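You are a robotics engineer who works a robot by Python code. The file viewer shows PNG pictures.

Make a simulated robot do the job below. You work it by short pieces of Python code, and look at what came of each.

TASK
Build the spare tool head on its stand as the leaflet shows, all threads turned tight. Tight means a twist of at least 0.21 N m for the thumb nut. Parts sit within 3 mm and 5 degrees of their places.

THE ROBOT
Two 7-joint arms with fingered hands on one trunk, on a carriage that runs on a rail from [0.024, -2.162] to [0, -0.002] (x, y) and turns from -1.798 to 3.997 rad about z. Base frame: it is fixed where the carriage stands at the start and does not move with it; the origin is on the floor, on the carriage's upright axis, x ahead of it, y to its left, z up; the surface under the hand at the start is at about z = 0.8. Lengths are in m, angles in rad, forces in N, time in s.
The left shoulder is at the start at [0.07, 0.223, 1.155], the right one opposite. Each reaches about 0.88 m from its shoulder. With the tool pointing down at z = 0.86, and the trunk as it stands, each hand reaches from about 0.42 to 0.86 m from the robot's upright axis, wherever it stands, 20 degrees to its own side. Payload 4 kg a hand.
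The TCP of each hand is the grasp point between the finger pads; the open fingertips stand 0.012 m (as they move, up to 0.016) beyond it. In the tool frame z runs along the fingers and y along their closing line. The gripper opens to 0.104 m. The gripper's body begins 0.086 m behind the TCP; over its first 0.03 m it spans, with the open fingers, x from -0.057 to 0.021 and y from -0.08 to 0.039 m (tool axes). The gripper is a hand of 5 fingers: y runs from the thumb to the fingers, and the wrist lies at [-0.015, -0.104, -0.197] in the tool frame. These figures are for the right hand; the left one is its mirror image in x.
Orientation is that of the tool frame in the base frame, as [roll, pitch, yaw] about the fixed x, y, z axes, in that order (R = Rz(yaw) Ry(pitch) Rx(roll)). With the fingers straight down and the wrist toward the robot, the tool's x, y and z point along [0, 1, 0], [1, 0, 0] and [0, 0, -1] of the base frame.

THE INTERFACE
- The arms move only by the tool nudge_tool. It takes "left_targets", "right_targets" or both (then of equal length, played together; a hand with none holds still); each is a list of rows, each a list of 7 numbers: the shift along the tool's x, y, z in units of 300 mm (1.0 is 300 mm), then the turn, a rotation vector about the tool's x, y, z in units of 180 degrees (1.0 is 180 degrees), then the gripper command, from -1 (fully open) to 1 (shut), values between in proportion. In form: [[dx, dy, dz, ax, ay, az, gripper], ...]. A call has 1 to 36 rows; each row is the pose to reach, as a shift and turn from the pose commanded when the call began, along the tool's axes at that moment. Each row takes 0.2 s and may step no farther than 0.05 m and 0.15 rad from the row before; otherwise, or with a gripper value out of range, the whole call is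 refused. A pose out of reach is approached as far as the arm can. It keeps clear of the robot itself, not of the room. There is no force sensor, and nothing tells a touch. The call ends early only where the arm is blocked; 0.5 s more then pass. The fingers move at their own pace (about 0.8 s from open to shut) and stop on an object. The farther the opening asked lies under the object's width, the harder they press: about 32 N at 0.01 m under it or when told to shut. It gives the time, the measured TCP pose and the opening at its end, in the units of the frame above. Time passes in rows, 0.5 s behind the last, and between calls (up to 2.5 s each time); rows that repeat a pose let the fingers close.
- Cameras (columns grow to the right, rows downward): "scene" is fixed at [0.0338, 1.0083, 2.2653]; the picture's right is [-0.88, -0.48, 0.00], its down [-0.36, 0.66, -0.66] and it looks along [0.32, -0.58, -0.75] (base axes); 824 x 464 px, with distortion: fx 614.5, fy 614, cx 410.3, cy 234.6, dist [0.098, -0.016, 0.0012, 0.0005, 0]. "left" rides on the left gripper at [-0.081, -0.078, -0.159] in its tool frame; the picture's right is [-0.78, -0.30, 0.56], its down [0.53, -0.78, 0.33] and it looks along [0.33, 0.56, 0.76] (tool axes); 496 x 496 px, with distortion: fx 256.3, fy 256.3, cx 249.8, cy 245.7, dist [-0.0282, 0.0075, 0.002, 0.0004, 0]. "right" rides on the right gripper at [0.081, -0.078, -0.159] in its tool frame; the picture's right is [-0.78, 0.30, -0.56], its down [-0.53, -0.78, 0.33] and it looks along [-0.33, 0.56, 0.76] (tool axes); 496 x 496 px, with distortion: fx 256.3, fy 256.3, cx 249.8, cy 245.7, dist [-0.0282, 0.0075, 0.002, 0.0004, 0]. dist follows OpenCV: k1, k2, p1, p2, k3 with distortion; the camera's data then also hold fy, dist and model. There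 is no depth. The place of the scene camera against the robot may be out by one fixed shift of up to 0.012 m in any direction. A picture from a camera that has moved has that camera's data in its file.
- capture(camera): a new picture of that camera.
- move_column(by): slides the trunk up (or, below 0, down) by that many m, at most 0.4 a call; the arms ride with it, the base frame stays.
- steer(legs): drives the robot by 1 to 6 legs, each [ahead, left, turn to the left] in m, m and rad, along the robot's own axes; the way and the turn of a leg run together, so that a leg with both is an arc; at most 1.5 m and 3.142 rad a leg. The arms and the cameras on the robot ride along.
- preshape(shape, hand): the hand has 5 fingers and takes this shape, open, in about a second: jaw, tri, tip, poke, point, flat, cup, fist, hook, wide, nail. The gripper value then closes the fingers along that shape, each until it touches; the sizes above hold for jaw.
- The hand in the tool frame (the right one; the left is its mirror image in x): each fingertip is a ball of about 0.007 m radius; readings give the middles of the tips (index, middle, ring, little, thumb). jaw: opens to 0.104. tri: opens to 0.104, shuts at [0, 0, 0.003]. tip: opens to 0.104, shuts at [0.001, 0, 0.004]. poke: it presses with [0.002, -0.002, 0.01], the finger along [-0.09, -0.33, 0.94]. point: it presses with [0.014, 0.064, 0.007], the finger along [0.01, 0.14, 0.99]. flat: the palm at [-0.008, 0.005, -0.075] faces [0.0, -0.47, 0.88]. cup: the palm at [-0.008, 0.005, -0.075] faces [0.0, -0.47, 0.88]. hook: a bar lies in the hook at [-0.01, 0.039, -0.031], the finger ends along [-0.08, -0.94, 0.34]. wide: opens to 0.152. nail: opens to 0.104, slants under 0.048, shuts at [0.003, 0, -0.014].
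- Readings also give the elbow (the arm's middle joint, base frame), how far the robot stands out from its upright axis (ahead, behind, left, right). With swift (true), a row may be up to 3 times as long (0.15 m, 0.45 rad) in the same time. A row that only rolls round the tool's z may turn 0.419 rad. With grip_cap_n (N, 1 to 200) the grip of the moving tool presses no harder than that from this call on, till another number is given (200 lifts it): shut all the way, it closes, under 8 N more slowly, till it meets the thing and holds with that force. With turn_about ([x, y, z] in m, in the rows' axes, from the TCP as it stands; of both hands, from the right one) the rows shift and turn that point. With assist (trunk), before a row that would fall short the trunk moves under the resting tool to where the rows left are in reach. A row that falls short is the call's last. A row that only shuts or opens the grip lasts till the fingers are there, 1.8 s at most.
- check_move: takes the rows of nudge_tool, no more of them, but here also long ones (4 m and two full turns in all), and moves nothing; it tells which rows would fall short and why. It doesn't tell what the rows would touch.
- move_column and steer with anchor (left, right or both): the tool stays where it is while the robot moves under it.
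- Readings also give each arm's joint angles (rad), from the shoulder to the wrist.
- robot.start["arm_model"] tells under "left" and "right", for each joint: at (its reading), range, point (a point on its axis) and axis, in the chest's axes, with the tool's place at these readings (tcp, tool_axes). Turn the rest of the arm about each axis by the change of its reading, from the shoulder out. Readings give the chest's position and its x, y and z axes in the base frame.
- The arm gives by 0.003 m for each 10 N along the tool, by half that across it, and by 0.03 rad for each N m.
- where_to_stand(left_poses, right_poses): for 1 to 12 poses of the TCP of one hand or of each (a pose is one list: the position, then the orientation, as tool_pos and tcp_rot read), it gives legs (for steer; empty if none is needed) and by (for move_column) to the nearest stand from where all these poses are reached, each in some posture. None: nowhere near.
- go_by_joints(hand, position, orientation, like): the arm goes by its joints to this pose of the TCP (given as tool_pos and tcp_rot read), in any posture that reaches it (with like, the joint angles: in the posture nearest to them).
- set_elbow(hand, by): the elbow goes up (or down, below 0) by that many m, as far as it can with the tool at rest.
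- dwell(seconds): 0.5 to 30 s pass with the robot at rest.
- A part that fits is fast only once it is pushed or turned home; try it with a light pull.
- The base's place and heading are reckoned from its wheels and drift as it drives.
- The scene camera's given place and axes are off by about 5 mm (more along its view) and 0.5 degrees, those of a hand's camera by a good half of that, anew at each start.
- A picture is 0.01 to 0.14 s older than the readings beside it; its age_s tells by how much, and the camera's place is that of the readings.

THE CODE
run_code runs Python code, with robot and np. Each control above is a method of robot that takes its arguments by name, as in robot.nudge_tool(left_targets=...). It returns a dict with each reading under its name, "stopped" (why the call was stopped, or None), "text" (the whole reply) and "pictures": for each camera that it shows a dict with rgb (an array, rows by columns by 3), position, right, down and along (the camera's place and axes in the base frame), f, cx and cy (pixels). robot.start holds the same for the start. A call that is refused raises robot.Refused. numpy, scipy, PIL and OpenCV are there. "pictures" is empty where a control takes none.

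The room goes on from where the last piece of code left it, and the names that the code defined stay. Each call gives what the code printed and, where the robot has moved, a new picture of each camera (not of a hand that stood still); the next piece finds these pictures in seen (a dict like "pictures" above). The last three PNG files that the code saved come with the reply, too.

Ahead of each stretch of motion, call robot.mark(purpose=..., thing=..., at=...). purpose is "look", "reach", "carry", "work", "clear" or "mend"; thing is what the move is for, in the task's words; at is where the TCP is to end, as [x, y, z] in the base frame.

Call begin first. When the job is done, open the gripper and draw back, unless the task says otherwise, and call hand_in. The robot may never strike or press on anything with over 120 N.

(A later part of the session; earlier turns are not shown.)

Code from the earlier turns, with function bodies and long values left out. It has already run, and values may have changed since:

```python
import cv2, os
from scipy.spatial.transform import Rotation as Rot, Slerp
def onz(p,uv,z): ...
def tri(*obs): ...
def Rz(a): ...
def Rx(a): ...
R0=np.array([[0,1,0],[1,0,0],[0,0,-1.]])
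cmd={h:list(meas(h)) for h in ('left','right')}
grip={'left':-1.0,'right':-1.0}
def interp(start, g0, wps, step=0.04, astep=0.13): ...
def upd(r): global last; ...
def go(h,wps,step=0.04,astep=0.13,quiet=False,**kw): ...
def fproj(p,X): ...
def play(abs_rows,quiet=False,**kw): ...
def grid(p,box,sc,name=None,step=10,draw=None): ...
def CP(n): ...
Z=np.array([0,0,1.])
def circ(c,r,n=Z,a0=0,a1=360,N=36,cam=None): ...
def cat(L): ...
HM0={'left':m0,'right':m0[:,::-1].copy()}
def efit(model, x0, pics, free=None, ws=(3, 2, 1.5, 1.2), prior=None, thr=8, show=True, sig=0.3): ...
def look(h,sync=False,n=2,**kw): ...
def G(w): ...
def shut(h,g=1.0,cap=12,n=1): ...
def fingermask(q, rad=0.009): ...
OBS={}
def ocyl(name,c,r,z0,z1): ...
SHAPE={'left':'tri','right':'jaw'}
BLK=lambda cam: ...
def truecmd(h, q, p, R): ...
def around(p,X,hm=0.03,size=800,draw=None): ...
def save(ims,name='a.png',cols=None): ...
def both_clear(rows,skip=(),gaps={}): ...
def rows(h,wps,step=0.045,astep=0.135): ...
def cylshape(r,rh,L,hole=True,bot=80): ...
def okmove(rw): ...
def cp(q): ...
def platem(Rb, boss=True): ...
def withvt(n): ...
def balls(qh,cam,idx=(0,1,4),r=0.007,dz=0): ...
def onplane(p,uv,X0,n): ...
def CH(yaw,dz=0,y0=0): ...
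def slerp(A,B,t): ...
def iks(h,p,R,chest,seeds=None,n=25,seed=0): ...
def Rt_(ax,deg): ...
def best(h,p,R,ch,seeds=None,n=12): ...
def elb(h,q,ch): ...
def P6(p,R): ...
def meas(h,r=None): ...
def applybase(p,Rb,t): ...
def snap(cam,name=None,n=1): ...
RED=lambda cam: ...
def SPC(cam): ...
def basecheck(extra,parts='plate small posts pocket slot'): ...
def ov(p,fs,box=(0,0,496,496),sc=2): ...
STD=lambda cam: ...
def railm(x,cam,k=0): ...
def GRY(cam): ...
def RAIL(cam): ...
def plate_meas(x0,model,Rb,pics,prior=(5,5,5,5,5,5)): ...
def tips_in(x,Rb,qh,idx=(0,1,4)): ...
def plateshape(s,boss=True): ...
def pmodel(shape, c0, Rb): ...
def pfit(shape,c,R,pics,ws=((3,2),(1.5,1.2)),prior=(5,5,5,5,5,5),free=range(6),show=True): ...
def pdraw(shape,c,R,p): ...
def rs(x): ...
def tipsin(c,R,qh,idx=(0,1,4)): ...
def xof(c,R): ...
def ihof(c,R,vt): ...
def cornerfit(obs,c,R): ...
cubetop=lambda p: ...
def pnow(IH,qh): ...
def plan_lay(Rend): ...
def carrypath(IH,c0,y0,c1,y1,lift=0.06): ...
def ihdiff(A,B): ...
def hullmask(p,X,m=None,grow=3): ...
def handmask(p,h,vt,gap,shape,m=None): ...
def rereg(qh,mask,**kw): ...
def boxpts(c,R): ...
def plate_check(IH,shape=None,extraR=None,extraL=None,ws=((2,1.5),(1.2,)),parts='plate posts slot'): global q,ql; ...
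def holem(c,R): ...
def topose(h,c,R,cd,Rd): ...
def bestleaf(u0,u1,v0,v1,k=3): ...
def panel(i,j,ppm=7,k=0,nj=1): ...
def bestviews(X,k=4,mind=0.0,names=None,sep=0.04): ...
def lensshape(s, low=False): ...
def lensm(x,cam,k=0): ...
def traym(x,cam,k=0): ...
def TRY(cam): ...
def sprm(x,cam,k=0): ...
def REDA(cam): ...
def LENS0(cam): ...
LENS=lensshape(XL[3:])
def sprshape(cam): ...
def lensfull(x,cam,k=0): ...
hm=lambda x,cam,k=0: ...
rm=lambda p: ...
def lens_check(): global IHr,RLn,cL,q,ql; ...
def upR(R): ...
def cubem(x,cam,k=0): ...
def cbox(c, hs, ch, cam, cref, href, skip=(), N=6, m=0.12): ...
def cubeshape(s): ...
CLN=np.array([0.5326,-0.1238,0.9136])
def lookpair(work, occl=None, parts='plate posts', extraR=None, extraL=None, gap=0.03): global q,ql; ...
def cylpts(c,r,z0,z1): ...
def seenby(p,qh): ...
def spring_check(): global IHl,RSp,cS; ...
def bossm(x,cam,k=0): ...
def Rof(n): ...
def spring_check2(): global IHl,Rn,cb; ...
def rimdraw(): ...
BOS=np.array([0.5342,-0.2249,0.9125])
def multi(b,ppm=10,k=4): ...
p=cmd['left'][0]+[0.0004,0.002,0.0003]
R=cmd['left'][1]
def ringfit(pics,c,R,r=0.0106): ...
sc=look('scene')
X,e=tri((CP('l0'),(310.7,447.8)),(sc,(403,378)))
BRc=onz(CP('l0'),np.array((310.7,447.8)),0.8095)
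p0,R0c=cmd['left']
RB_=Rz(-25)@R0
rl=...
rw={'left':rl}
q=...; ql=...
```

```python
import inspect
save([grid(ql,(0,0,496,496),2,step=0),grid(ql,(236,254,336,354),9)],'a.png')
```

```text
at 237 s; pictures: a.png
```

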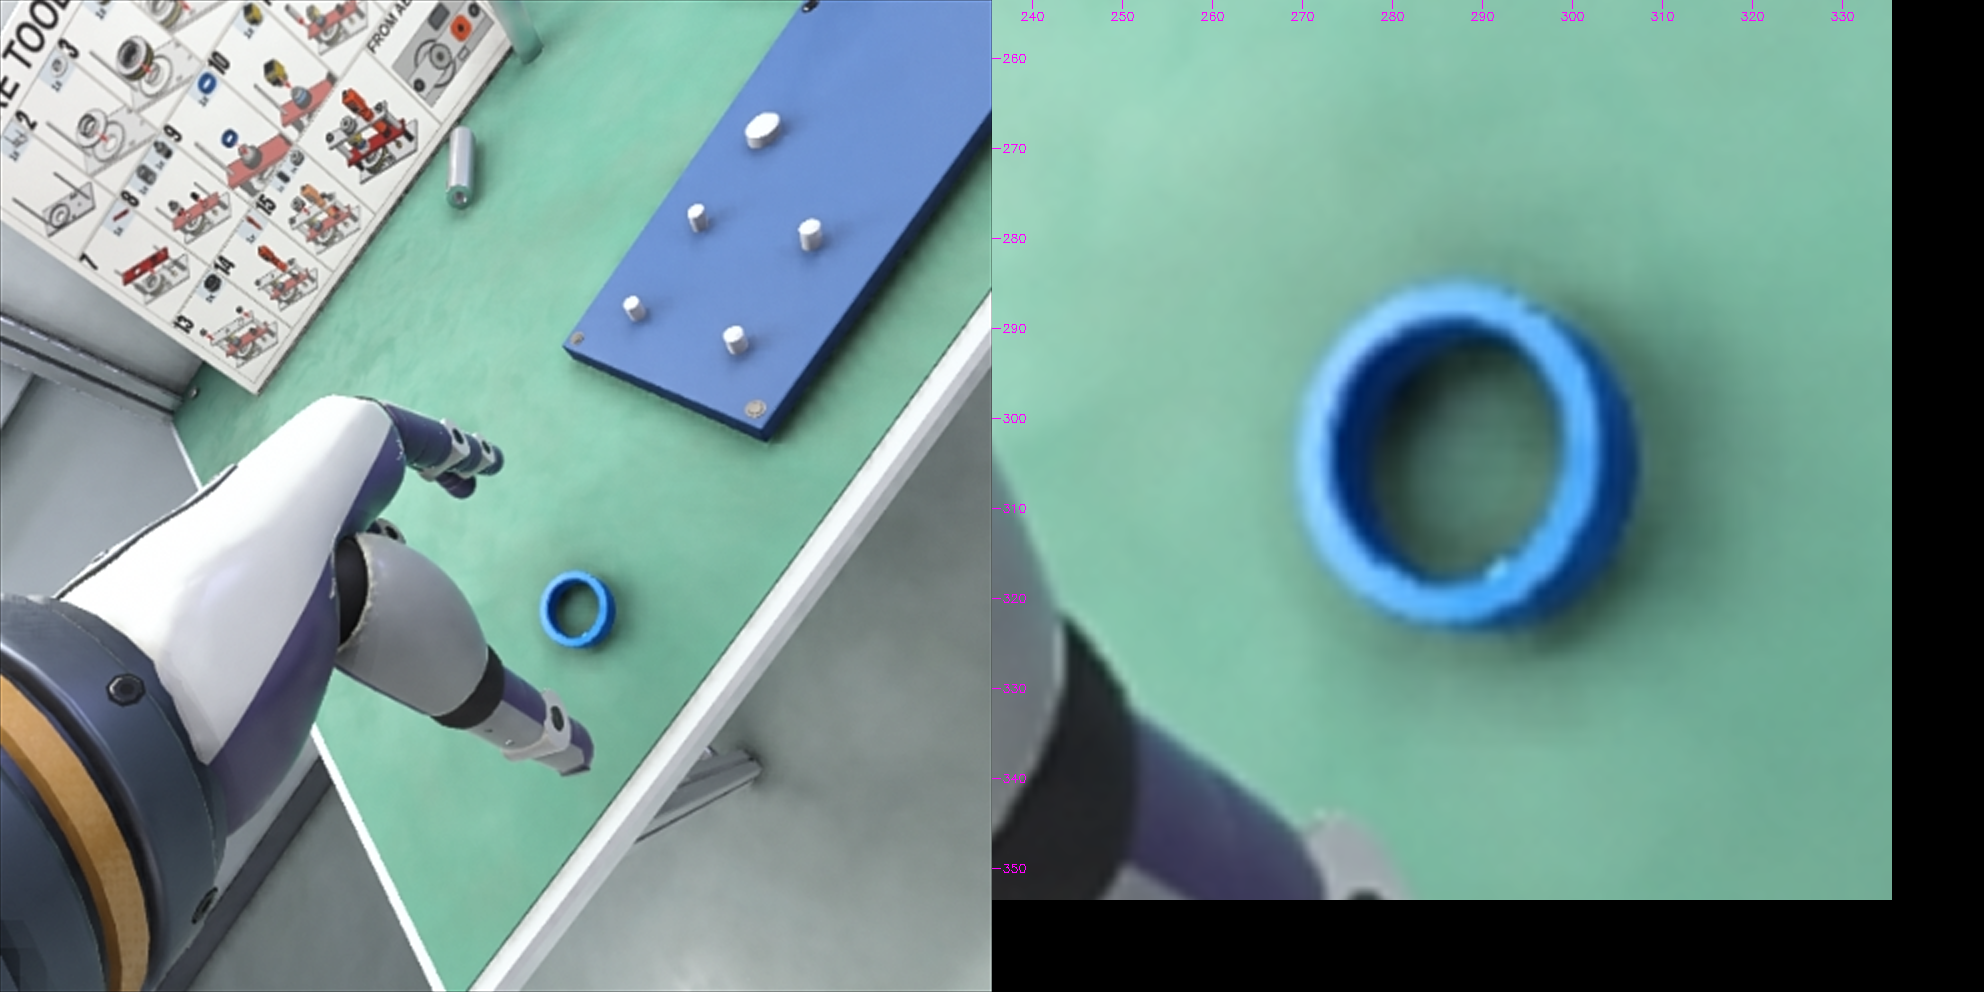

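```python
ZT=0.7986
def ringm(x,cam,k=0):
    c=np.array([x[0],x[1],ZT*1e3+x[4]])/1e3;b=np.array([x[0],x[1],ZT*1e3])/1e3
    return [circ(c,x[2]/1e3,Z,N=30),circ(c,x[3]/1e3,Z,N=24),circ(b,x[2]/1e3,Z,a0=-70,a1=70,N=14,cam=cam),circ(b,x[3]/1e3,Z,a0=140,a1=220,N=8,cam=cam)]
c0=onz(ql,np.array([286,304.]),ZT+0.0105);print(c0)
vs=bestviews(c0,4)
xr=efit(ringm,[c0[0]*1e3,c0[1]*1e3,16.5,13,10.5],[ql],ws=(2,1.5,1.2))
save([around(ql,c0,0.03,700,draw=[cat(ringm(xr,ql['position']))[0]])]+[around(CP(v),c0,0.03,500,draw=[cat(ringm(xr,CP(v)['position']))[0]]) for v in vs[1:3]],'a.png')
save([panel(1,2,4),panel(1,3,4)],'b.png')
```

```text
[0.4246 0.3512 0.8091]
[('l86', np.float64(0.23)), ('l0', np.float64(0.4))]
fit [425.75 351.13  16.78  13.23   9.43] 
 sd [0.14 0.07 0.07 0.06 0.3 ] n [76] med px 0.11
1 2 ['l14', 'l11', 'l2']
1 3 ['l8', 'l10', 'l2']
at 237 s; pictures: a.png, b.png
```

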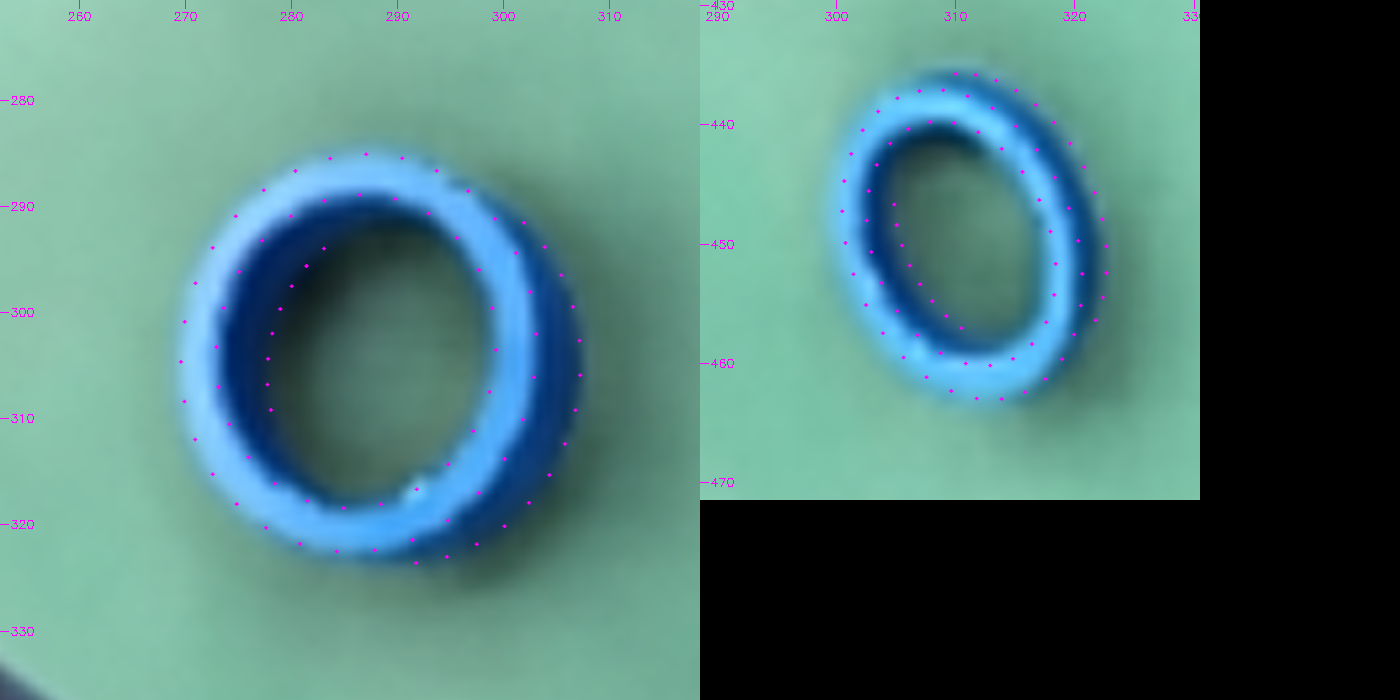

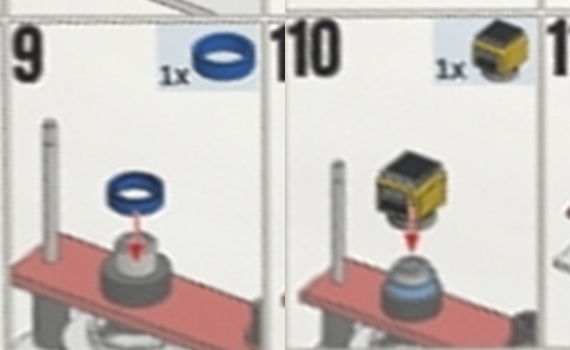

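```python
CB=np.array([xr[0],xr[1],ZT*1e3+xr[4]])/1e3
Rg=RB_@Rx(-1.2)
p,R=truecmd('left',ql,[CB[0],CB[1],0.8118],Rg)
rw=rows('left',[(p+[0,0,0.016],R,G(0.047),0.02),(p+[0,0,0.004],R,G(0.046),0.012),(p,R,G(0.046),0.004)])
both_clear({'left':rw})
robot.mark(purpose='reach',thing='blue ring',at=p.tolist())
r=play({'left':rw})
ql=look('left',parts='plate posts',extra=[TRY])
tipsin(np.array([CB[0],CB[1],ZT]),np.eye(3),ql)
x2=efit(ringm,xr,[fingermask(cp(ql))],free=[0,1],ws=(2,1.2))
save([grid(ql,(0,0,496,496),1.5,step=0),around(ql,CB,0.045,744,draw=[cat(ringm(xr,ql['position']))[0],(balls(ql,ql['position']),(0,255,255))])],'a.png')
```

```text
rows {'left': 4} [(-0.7, 'left', 'table', 'thumb', 3), (72.6, 'left', 'tray', 'index', 3), (91.9, 'left', 'pin0', 'index', 0), (95.8, 'left', 'pin3', 'index', 3)] {'left': np.float64(0.0002)} {'left': [1.6, 1.6, -2.3, 1.7, 2.2, -0.3, -0.9]}
left pos [0.4277 0.3475 0.8118] err mm [ 0.6 -1.2 -0.6] rot err deg [ 0.17  0.07 -0.16] gap 0.0469 t 238.5
l87 reg: leaf 24 edges 57 med px 0.1 d mm [-0.3 -2.3  0.7] sd [0.1  0.16 0.3 ]
  vis tcp [426.8 349.7 812.6] vis-cmd [-0.2  1.   0.3] [ 0.18  0.08 -0.08]
tips in the part frame [[24.1, -21.4, 10.4], [32.2, -6.3, 10.5], [-26.3, 11.5, 10.2]]
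fit [425.92 350.94  16.78  13.23   9.43] 
 sd [0.06 0.06 0.   0.   0.  ] n [69] med px 0.12
at 239 s; pictures: scene, left, a.png
```

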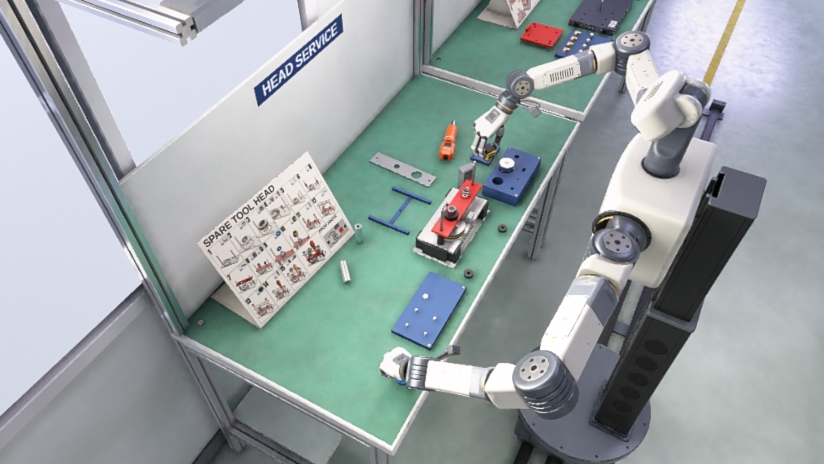

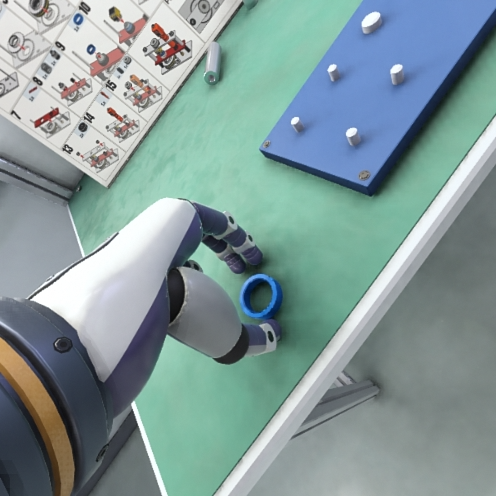

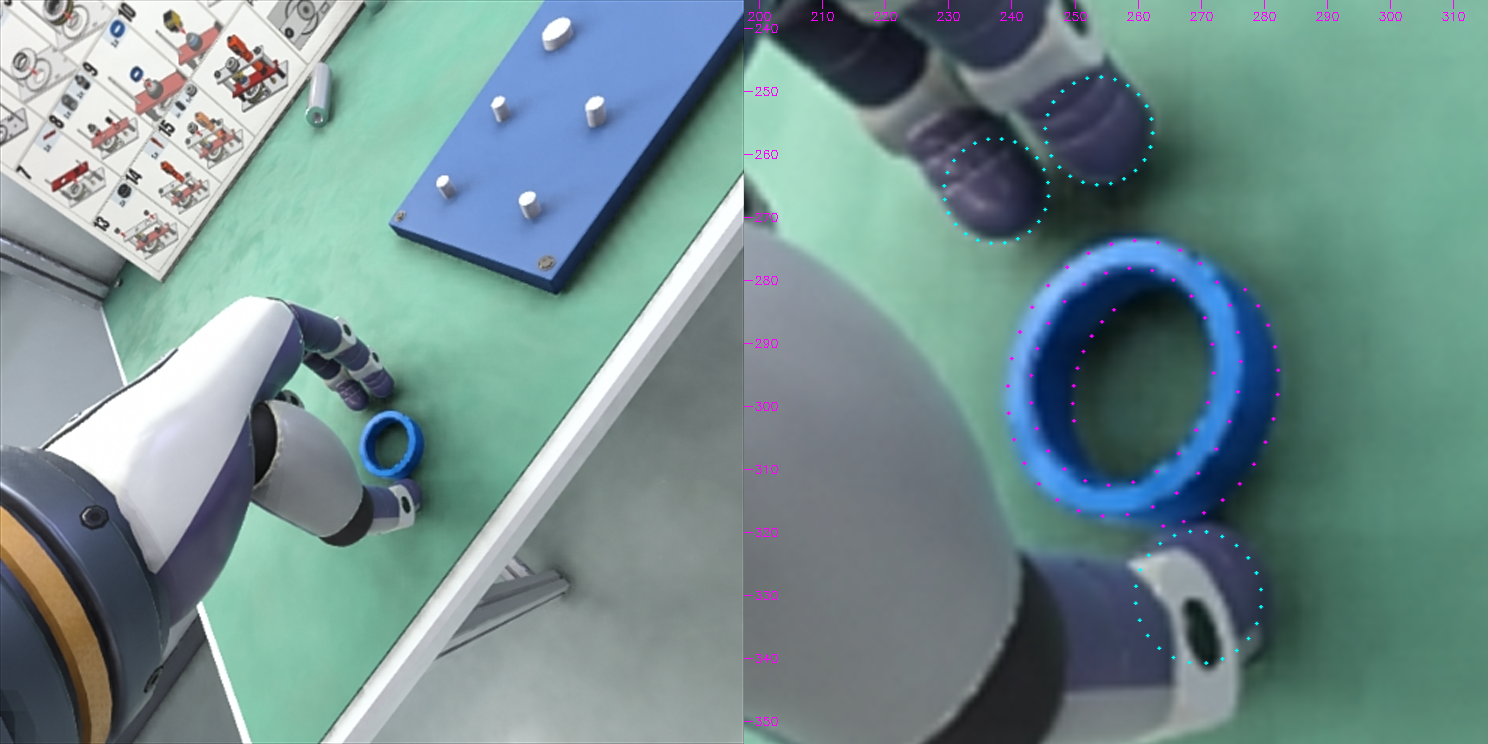

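```python
p=cmd['left'][0]+np.array([-0.0008,0.0011,-0.0013])
r=go('left',[(p,cmd['left'][1],G(0.046))],quiet=True)
shut('left',1.0,10)
ql=look('left',parts='plate posts',extra=[TRY])
RING=cylshape(0.01678,0.01323,0.0094,bot=70)
c,R=pfit(RING,CB,np.eye(3),[fingermask(cp(ql))],free=[0,1,2,3,4],prior=(3,3,1,5,5,5))
tipsin(c,R,ql)
save([around(ql,CB,0.045,744,draw=[pdraw(RING,c,R,ql),(balls(ql,ql['position']),(0,255,255))])],'a.png')
```

```text
left pos [0.4268 0.3497 0.8117] err mm [ 0.5 -0.1  0.6] rot err deg [ 0.22  0.17 -0.16] gap 0.0266 t 240.9
[[-0.0092, 0.0168, 0.0036], [0.0087, 0.0139, 0.0036], [-0.0002, -0.0279, 0.003]]
l88 reg: leaf 24 edges 57 med px 0.1 d mm [ 0.1 -0.8  1.8] sd [0.1  0.16 0.3 ]
  vis tcp [426.1 351.  812.6] vis-cmd [-0.2  1.2  1.6] [ 0.26  0.18 -0.09]
fit [427.12 352.09 807.31   4.76  -1.43   0.  ] 
 sd [0.47 0.23 0.85 1.24 1.04 0.  ] n [20] med px 0.08
tips in the part frame [[10.6, -16.5, 1.5], [15.4, 1.0, -0.2], [-25.9, 10.6, 4.8]]
at 241 s; pictures: scene, left, a.png
```

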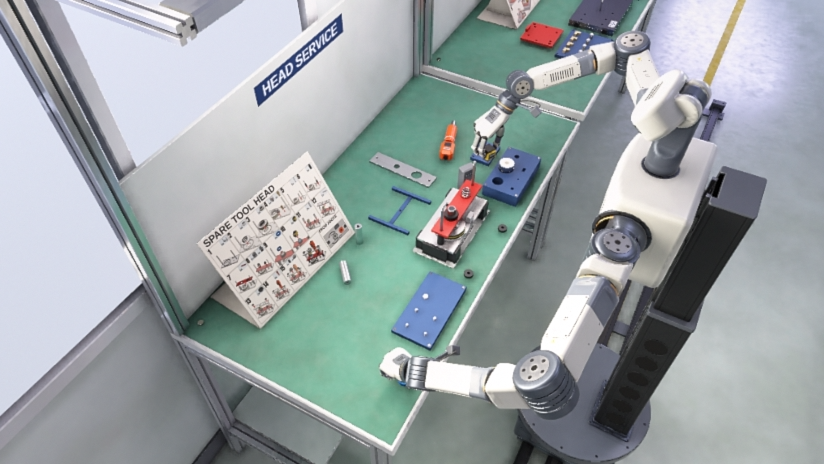

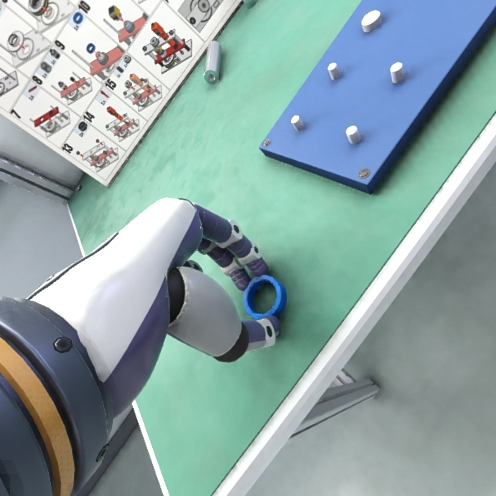

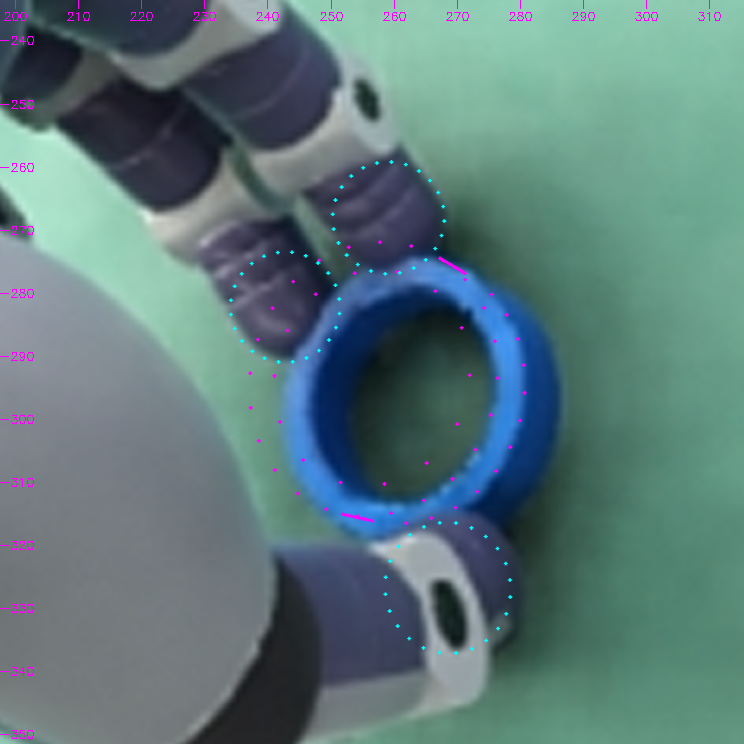

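```python
c0=onz(ql,np.array([261.7,296.8]),CB[2])
a=fingermask(cp(ql),0.006)
c,R=pfit(RING,c0,np.eye(3),[a],ws=((2,1.5),(1.2,)),free=[0,1,2,3,4],prior=(3,3,1,5,5,5))
tipsin(c,R,ql);print(c,R[:,2])
save([around(ql,CB,0.045,744,draw=[pdraw(RING,c,R,ql),(balls(ql,ql['position']),(0,255,255))])],'a.png')
```

```text
fit [421.93 351.15 807.4   -0.72  -0.76   0.  ] 
 sd [0.31 0.12 0.52 0.78 0.66 0.  ] n [59] med px 0.21
tips in the part frame [[15.5, -15.6, 2.2], [20.5, 1.8, 1.8], [-21.2, 11.5, 1.5]]
[0.4219 0.3511 0.8074] [ 0.0012 -0.024   0.9997]
at 241 s; pictures: a.png
```

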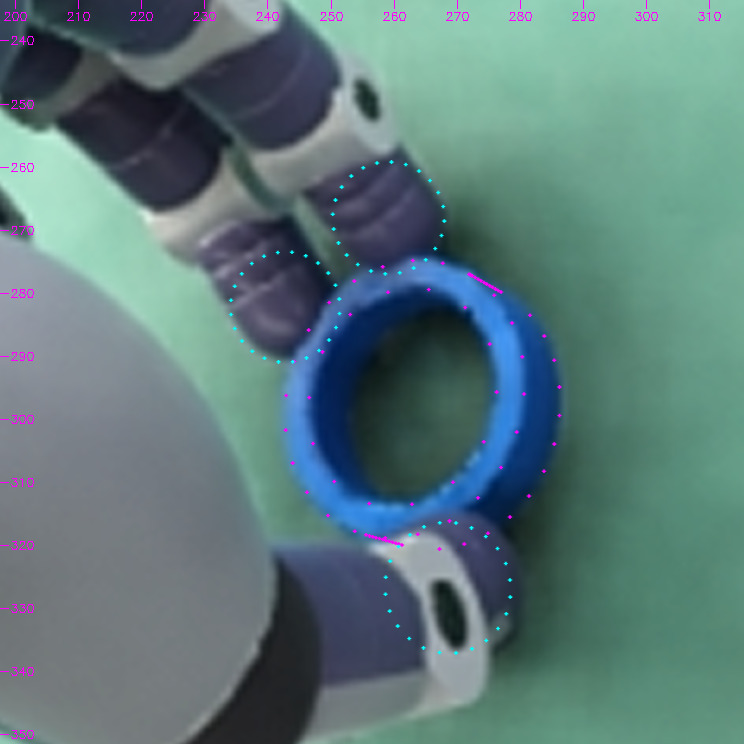

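```python
IHl=ihof(c,R,ql['vt'])
p,Rc=cmd['left']
robot.mark(purpose='carry',thing='blue ring',at=(p+[0,0,0.024]).tolist())
r=go('left',[(p+[0,0,0.008],Rc,1,0.004),(p+[0,0,0.024],Rc,1,0.008)])
ql=look('left',parts='plate posts',extra=[TRY])
a=fingermask(cp(ql),0.006)
c,R=pfit(RING,*pnow(IHl,ql),[a],ws=((3,2),(1.5,1.2)),free=[0,1,2,3,4],prior=(3,3,3,5,5,5))
tipsin(c,R,ql);print(c,R[:,2])
save([around(ql,c,0.045,744,draw=[pdraw(RING,c,R,ql),(balls(ql,ql['position']),(0,255,255))])],'a.png')
```

```text
left pos [0.4265 0.3491 0.8347] err mm [ 0.2 -0.7 -0.4] rot err deg [ 0.12 -0.03 -0.16] gap 0.0239 t 242.9
l89 reg: leaf 33 edges 60 med px 0.09 d mm [-0.6 -0.9  0.2] sd [0.09 0.16 0.31]
  vis tcp [426.2 349.8 834.9] vis-cmd [-0.1  0.  -0.2] [ 0.13 -0.03 -0.08]
fit [421.69 349.59 830.52   0.04   0.03   0.  ] 
 sd [0.28 0.12 0.49 0.75 0.65 0.  ] n [58] med px 0.13
tips in the part frame [[15.0, -14.9, 1.1], [20.8, 2.2, 1.3], [-20.6, 12.1, 0.5]]
[0.4217 0.3496 0.8305] [ 0.0132 -0.0102  0.9999]
at 243 s; pictures: scene, left, a.png
```

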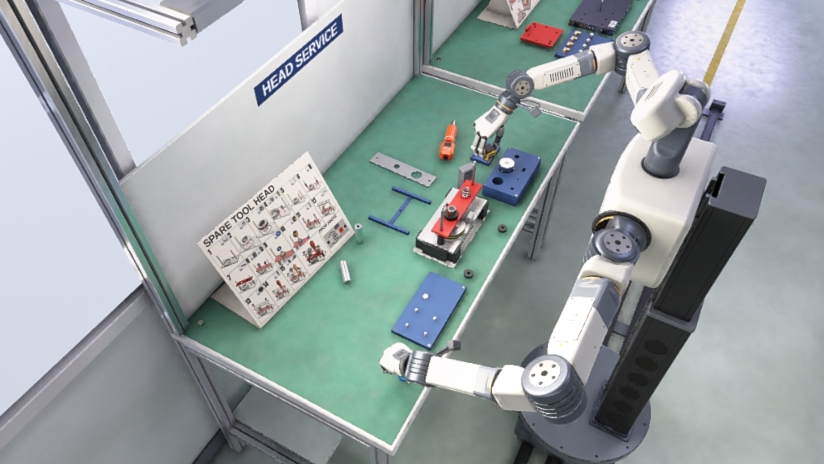

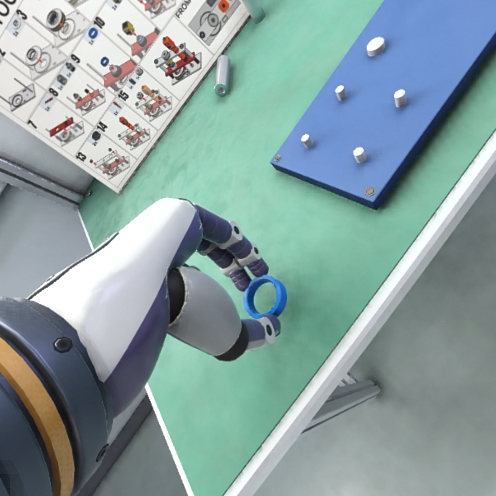

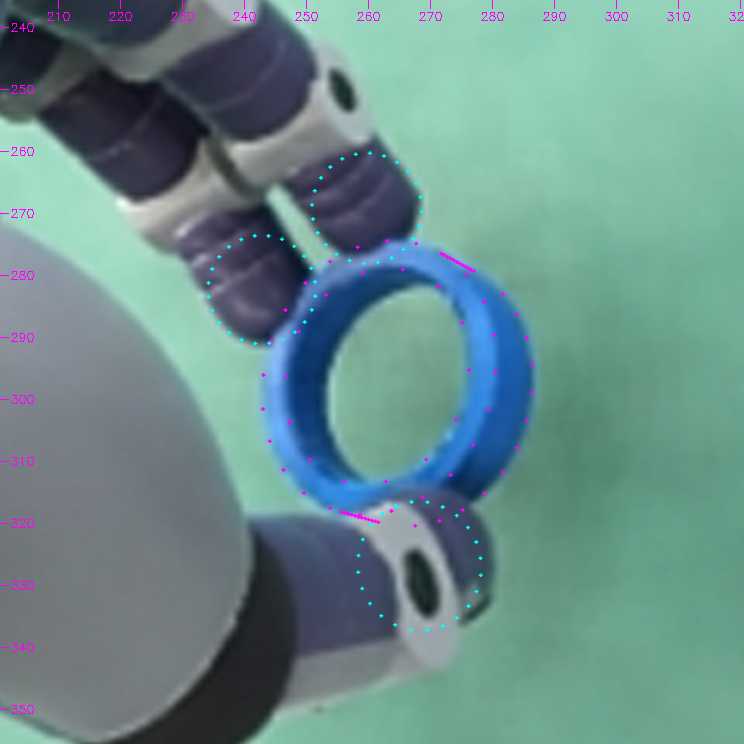

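```python
IHl=ihof(c,R,ql['vt'])
print(CLN, OBS['lens'],OBS['lenstop'])
Rl=Rz(-42)@R0@Rx(-1.2)
# make the ring level
Rring=Rl@IHl[1];Rl2=upR(Rring)@IHl[1].T
cd=np.array([CLN[0],CLN[1],0.9466+0.0094+0.005])
pt=cd-Rl2@IHl[0];print(pt)
p0,Rc=cmd['left']
for mid in [[0.44,-0.02,1.0],[0.45,-0.08,0.99],[0.43,-0.06,0.99]]:
  rw=rows('left',[([0.425,0.25,0.92],slerp(Rc,Rl2,0.3),1),(mid,Rl2,1),(pt+[-0.035,-0.012,0.018],Rl2,1),(pt+[0,0,0.008],Rl2,1,0.02),(pt,Rl2,1,0.01)])
  both_clear({'left':rw},gaps={'left':0.03,'right':0.032},skip=('lenstop',))
```

```text
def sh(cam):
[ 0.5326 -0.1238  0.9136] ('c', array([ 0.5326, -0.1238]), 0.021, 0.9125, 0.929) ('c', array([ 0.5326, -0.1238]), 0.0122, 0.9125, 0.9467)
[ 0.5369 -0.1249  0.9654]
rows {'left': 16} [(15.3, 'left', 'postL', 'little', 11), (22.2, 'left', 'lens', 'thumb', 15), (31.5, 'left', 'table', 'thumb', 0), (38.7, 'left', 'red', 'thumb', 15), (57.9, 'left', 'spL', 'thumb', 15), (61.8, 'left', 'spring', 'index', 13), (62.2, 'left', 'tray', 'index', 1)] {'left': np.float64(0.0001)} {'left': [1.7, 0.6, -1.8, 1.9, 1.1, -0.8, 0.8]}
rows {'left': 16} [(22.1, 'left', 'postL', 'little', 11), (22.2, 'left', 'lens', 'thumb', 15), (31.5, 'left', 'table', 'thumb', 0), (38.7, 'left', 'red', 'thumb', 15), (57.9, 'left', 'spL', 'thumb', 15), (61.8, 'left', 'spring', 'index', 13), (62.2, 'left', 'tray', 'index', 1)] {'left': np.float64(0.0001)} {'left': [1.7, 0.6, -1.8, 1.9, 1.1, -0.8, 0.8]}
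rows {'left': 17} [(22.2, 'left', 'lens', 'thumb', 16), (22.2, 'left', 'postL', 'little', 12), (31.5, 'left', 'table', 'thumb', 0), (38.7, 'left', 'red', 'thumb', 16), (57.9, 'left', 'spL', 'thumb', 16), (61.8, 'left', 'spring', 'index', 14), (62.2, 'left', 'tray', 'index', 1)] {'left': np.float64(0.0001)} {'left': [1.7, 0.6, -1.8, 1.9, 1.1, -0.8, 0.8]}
at 243 s; pictures: none, as the robot has not moved
```

```python
mid=[0.45,-0.08,0.99]
rw=rows('left',[([0.425,0.25,0.92],slerp(Rc,Rl2,0.3),1),(mid,Rl2,1),(pt+[-0.035,-0.012,0.018],Rl2,1),(pt+[0,0,0.008],Rl2,1,0.02),(pt,Rl2,1,0.01)])
if okmove({'left':rw}):
    robot.mark(purpose='carry',thing='blue ring',at=pt.tolist())
    r=play({'left':rw})
    lookpair('left')
    c,R=pnow(IHl,ql)
    save([around(ql,c-[0,0,0.015],0.045,800,draw=[pdraw(RING,c,R,ql),(pdraw(LENS,CLN,np.eye(3),ql),(0,255,255))]),around(q,c-[0,0,0.015],0.045,800,draw=[pdraw(RING,c,R,q),(pdraw(LENS,CLN,np.eye(3),q),(0,255,255))])],'a.png')
```

```text
every row is in reach
left pos [ 0.5359 -0.1241  0.9658] err mm [-1.   0.7  0.4] rot err deg [-0.02  0.03 -0.12] gap 0.0248 t 246.5
r94 reg: leaf 76 edges 452 med px 0.17 d mm [ 0.9 -0.7 -0.8] sd [0.1  0.09 0.19]
  vis tcp [ 536.2 -383.1  968.3] vis-cmd [ 0.7 -1.4 -0.6] [-0.05  0.04 -0.09]
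l90 reg: leaf 0 edges 552 med px 0.24 d mm [1.3 0.4 1.4] sd [0.09 0.15 0.15]
  vis tcp [ 535.9 -123.3  966.1] vis-cmd [-1.   1.6  0.7] [0.05 0.22 0.03]
at 247 s; pictures: scene, left, a.png
```

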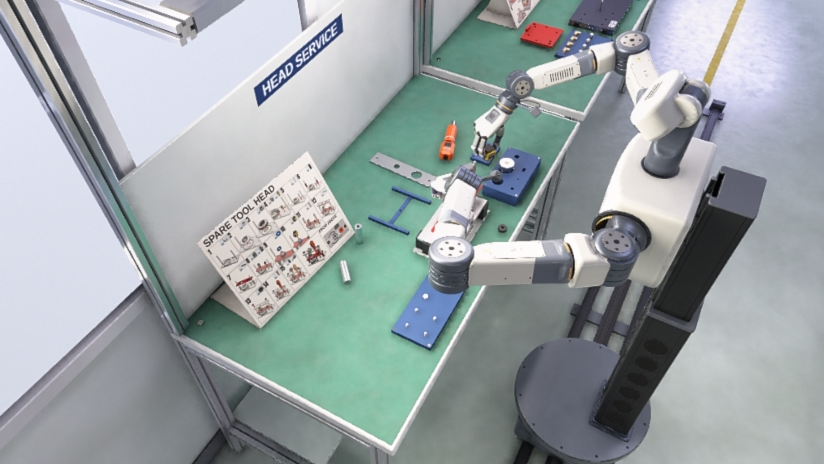

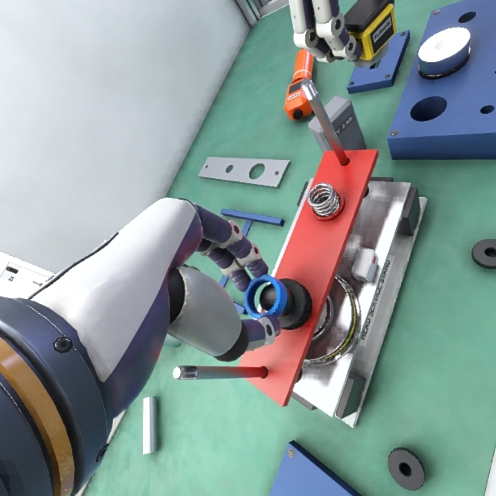

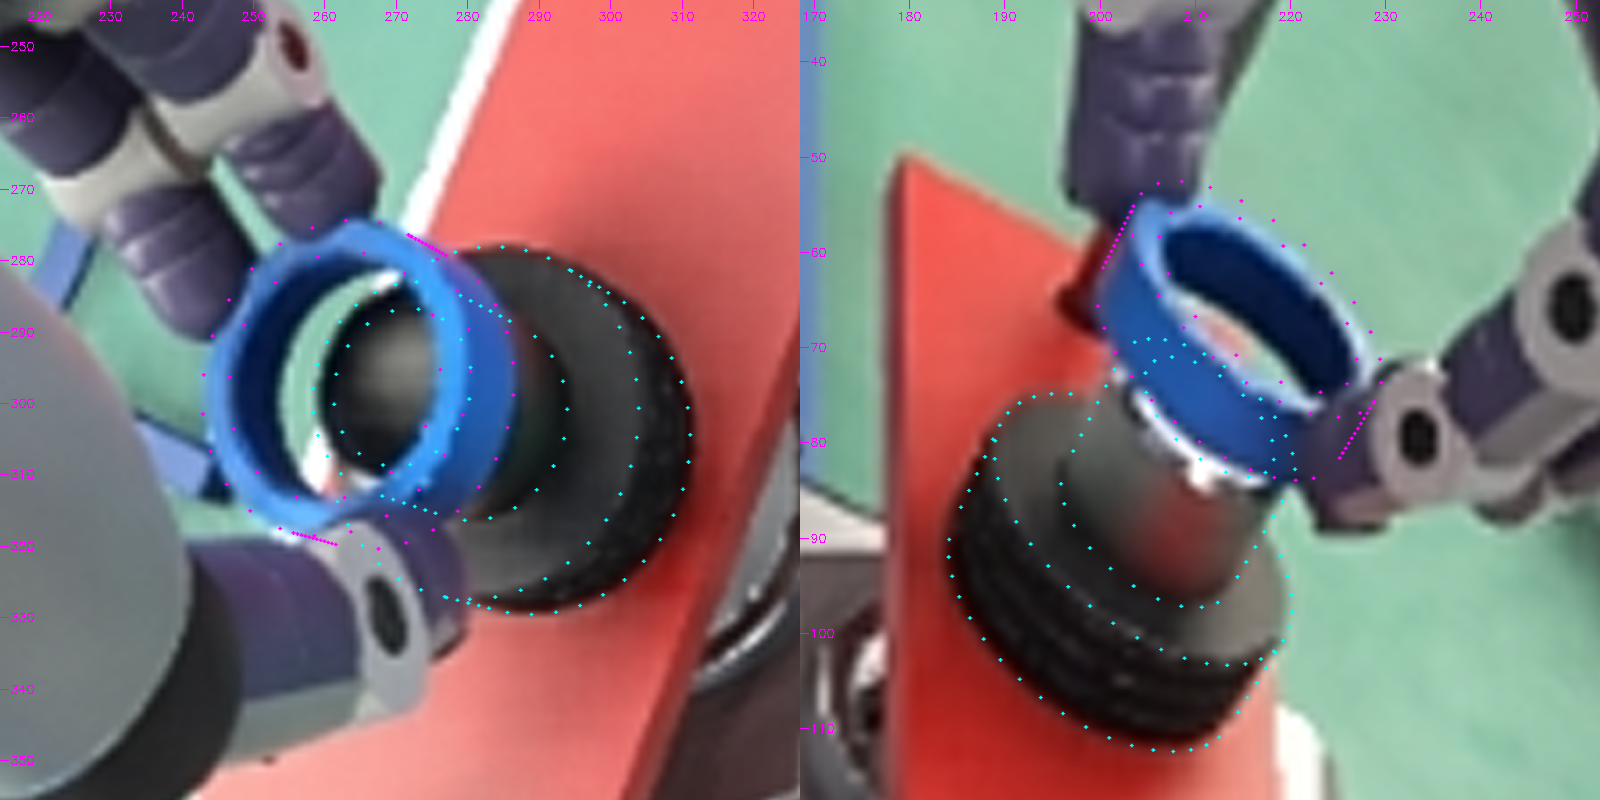

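```python
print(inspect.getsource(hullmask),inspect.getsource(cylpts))
def ringlens(c,R,cl):
    a=fingermask(cp(ql),0.006);b=cp(q);m=HM0['right'].copy();v,Rv=ql['vt']
    for i in(0,1,4):
        X=v+Rv@ql['tips'][i];uv=fproj(q,X[None])[0];d=(X-q['position'])@q['along']
        if i!=1: cv2.circle(m,(int(uv[0]),int(uv[1])),int(0.007*290/d),1,-1)
    b['mask']=m
    c,R=pfit(RING,c,R,[a,b],ws=((2,1.5),(1.2,)),free=[0,1,2,3,4],prior=(3,3,3,3,3,3))
    th=np.linspace(0,2*np.pi,24);X=np.vstack([c+np.c_[0.0178*np.cos(th),0.0178*np.sin(th),np.full(24,z)]@R.T for z in(0.001,-0.0104)])
    a2=cp(ql);a2['mask']=hullmask(ql,X,fingermask(cp(ql),0.009)['mask']);b2=cp(q);b2['mask']=hullmask(q,X,m.copy())
    cl,_=pfit(LENS,cl,np.eye(3),[a2,b2],ws=((2,1.5),(1.2,)),free=[0,1,2],prior=(3,3,1,3,3,3))
    print('ring bottom - lens top',((c+R@[0,0,-0.0094]-cl-[0,0,0.033])*1e3).round(2),'n',R[:,2]);tipsin(c,R,ql)
    save([around(p,c-[0,0,0.015],0.04,800,draw=[pdraw(RING,c,R,p),(pdraw(LENS,cl,np.eye(3),p),(0,255,255))]) for p in(ql,q)],'a.png')
    return c,R,cl
c,R,cl=ringlens(c+[0,0,-0.001],R,CLN)
```

```text
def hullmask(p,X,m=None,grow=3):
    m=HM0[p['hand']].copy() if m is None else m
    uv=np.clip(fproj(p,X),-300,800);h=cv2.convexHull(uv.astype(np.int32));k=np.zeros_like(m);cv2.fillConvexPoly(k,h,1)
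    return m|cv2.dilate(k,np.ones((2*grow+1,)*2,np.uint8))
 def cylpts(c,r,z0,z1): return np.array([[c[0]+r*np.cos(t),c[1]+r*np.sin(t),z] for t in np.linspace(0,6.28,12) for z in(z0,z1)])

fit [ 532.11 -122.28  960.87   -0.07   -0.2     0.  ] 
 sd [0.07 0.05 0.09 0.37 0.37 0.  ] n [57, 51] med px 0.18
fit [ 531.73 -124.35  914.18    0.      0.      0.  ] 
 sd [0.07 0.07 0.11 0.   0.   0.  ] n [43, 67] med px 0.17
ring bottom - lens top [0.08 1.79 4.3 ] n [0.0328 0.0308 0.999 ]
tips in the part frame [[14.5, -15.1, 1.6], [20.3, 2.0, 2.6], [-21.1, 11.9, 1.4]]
at 247 s; pictures: a.png
```

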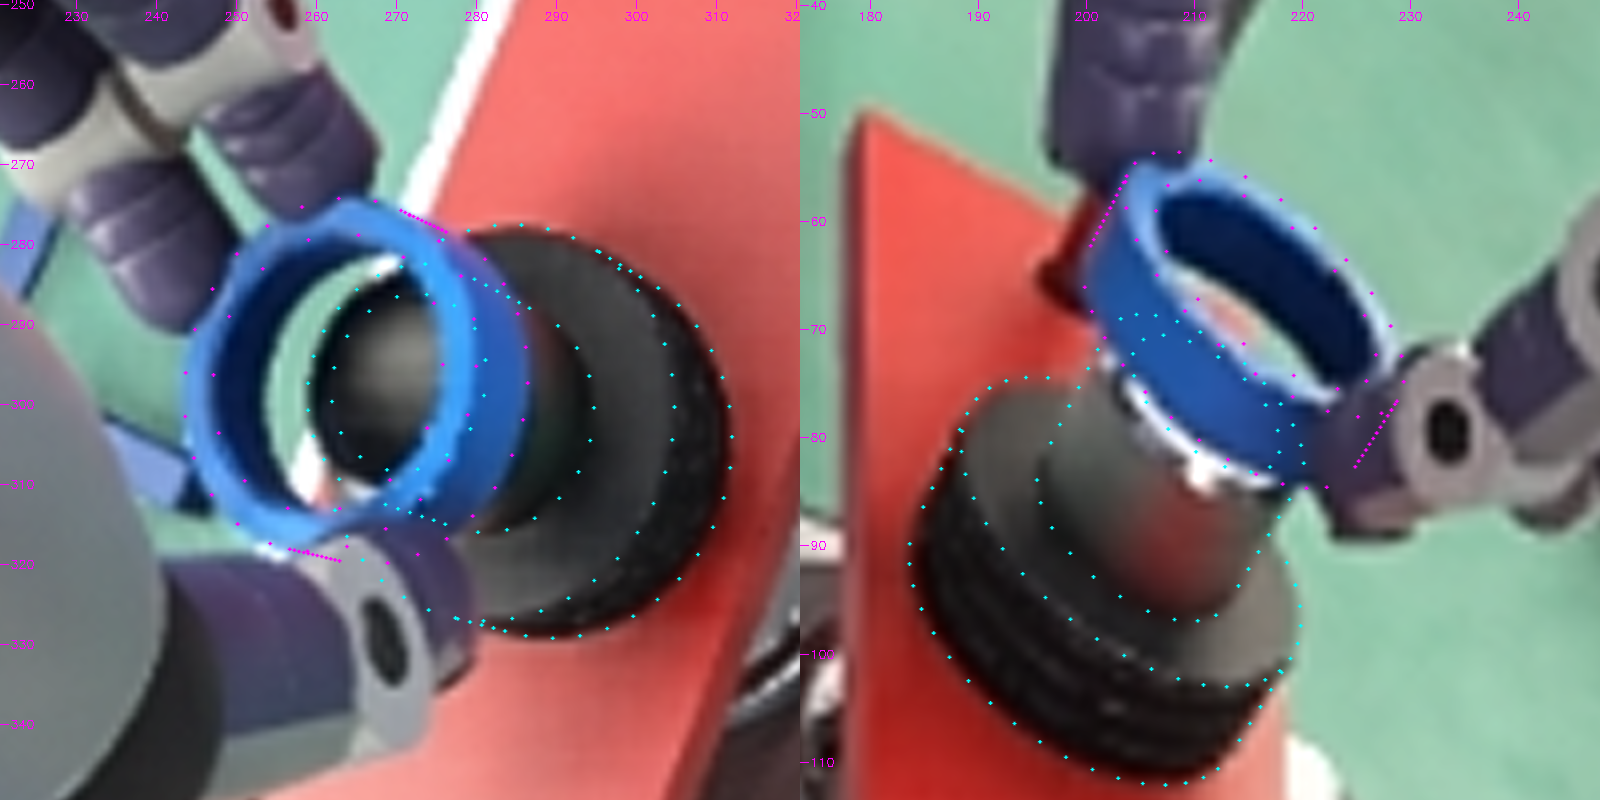

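```python
IHl=ihof(c,R,ql['vt'])
Rd=slerp(R,upR(R),0.7)
p,Rc=topose('left',c,R,[cl[0]+0.0001,cl[1]+0.0001,c[2]-0.0027],Rd)
robot.mark(purpose='carry',thing='blue ring',at=(p-[0,0,0.018]).tolist())
r=go('left',[(p,Rc,1,0.003)])
lookpair('left')
c,R,cl=ringlens(*pnow(IHl,ql),cl)
```

```text
left pos [ 0.5368 -0.1275  0.9621] err mm [ 0.3 -0.6 -0.7] rot err deg [ 0.15  0.07 -0.11] gap 0.0248 t 247.3
r95 reg: leaf 76 edges 433 med px 0.16 d mm [ 0.8 -0.8 -0.7] sd [0.1 0.1 0.2]
  vis tcp [ 536.2 -383.   968.4] vis-cmd [ 0.7 -1.4 -0.5] [-0.08  0.04 -0.1 ]
l91 reg: leaf 0 edges 560 med px 0.21 d mm [-0.1  0.6  1. ] sd [0.08 0.14 0.14]
  vis tcp [ 536.5 -125.5  962.3] vis-cmd [-0.   1.5 -0.5] [0.02 0.19 0.01]
fit [ 532.61 -124.37  957.11    0.33   -0.22    0.  ] 
 sd [0.07 0.05 0.09 0.36 0.39 0.  ] n [56, 52] med px 0.16
fit [ 531.78 -124.2   914.19    0.      0.      0.  ] 
 sd [0.07 0.07 0.12 0.   0.   0.  ] n [42, 58] med px 0.15
ring bottom - lens top [ 0.76 -0.26  0.52] n [0.0079 0.0095 0.9999]
tips in the part frame [[14.7, -15.0, 1.5], [20.4, 2.1, 2.4], [-21.0, 12.0, 1.2]]
at 247 s; pictures: scene, left, a.png
```

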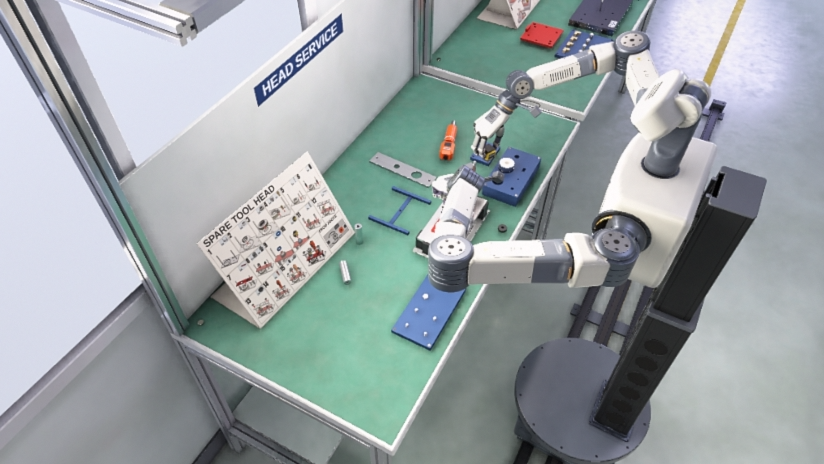

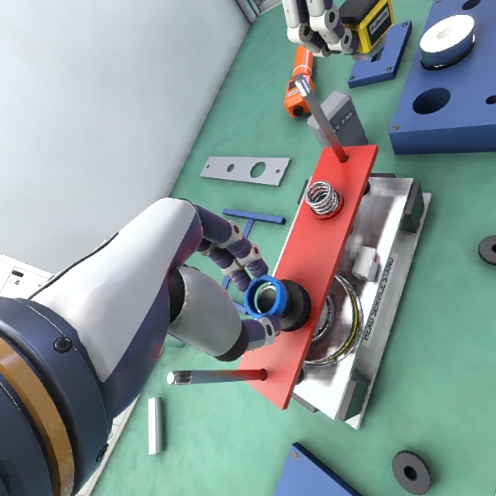

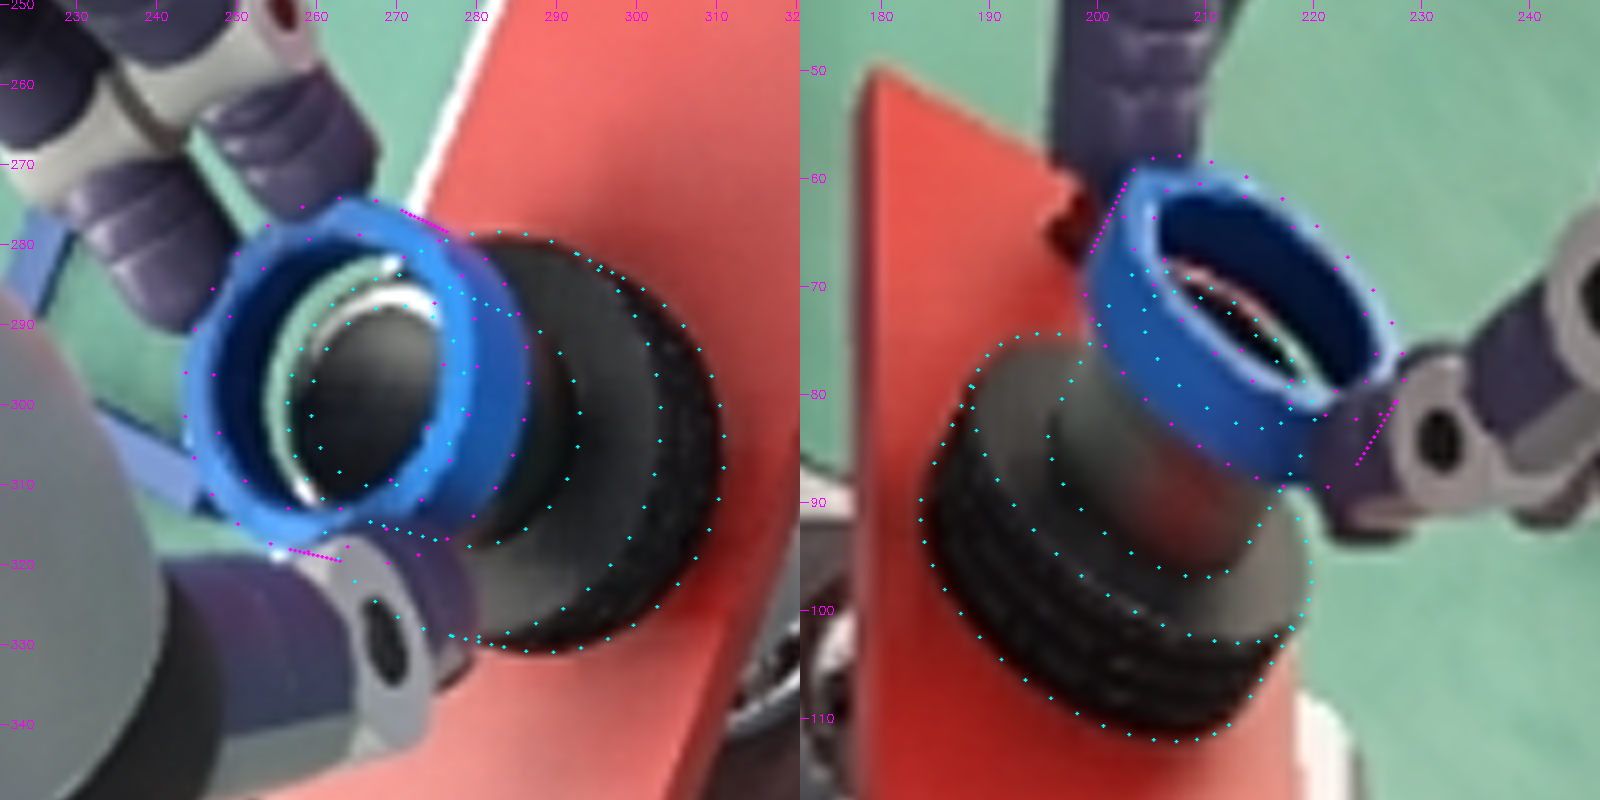

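```python
IHl=ihof(c,R,ql['vt'])
p,Rc=cmd['left'];p=p+[-0.0007,0.0002,0]
r=go('left',[(p,Rc,1),(p-[0,0,0.006],Rc,1,0.0015)])
lookpair('left')
c,R,cl=ringlens(*pnow(IHl,ql),cl)
```

```text
left pos [ 0.5347 -0.1276  0.9553] err mm [-1.1 -0.9 -1.5] rot err deg [ 0.07  0.15 -0.11] gap 0.0248 t 248.6
r96 reg: leaf 76 edges 438 med px 0.18 d mm [ 0.8 -0.8  0.8] sd [0.1  0.1  0.18]
  vis tcp [ 535.8 -383.1  969.7] vis-cmd [ 0.3 -1.4  0.8] [-0.12  0.14 -0.1 ]
l92 reg: leaf 0 edges 543 med px 0.22 d mm [ 0.7 -0.8  1. ] sd [0.08 0.13 0.14]
  vis tcp [ 535.5 -125.8  956.4] vis-cmd [-0.3  1.  -0.3] [0.08 0.24 0.02]
fit [ 531.56 -124.54  951.55    0.22   -0.01    0.  ] 
 sd [0.07 0.05 0.1  0.39 0.39 0.  ] n [55, 55] med px 0.19
fit [ 531.4  -124.37  915.08    0.      0.      0.  ] 
 sd [0.08 0.08 0.13 0.   0.   0.  ] n [33, 49] med px 0.19
ring bottom - lens top [ 0.18 -0.38 -5.92] n [-0.0025  0.0222  0.9998]
tips in the part frame [[14.8, -15.1, 0.8], [20.6, 2.0, 1.8], [-20.8, 11.9, 1.4]]
at 249 s; pictures: scene, left, a.png
```

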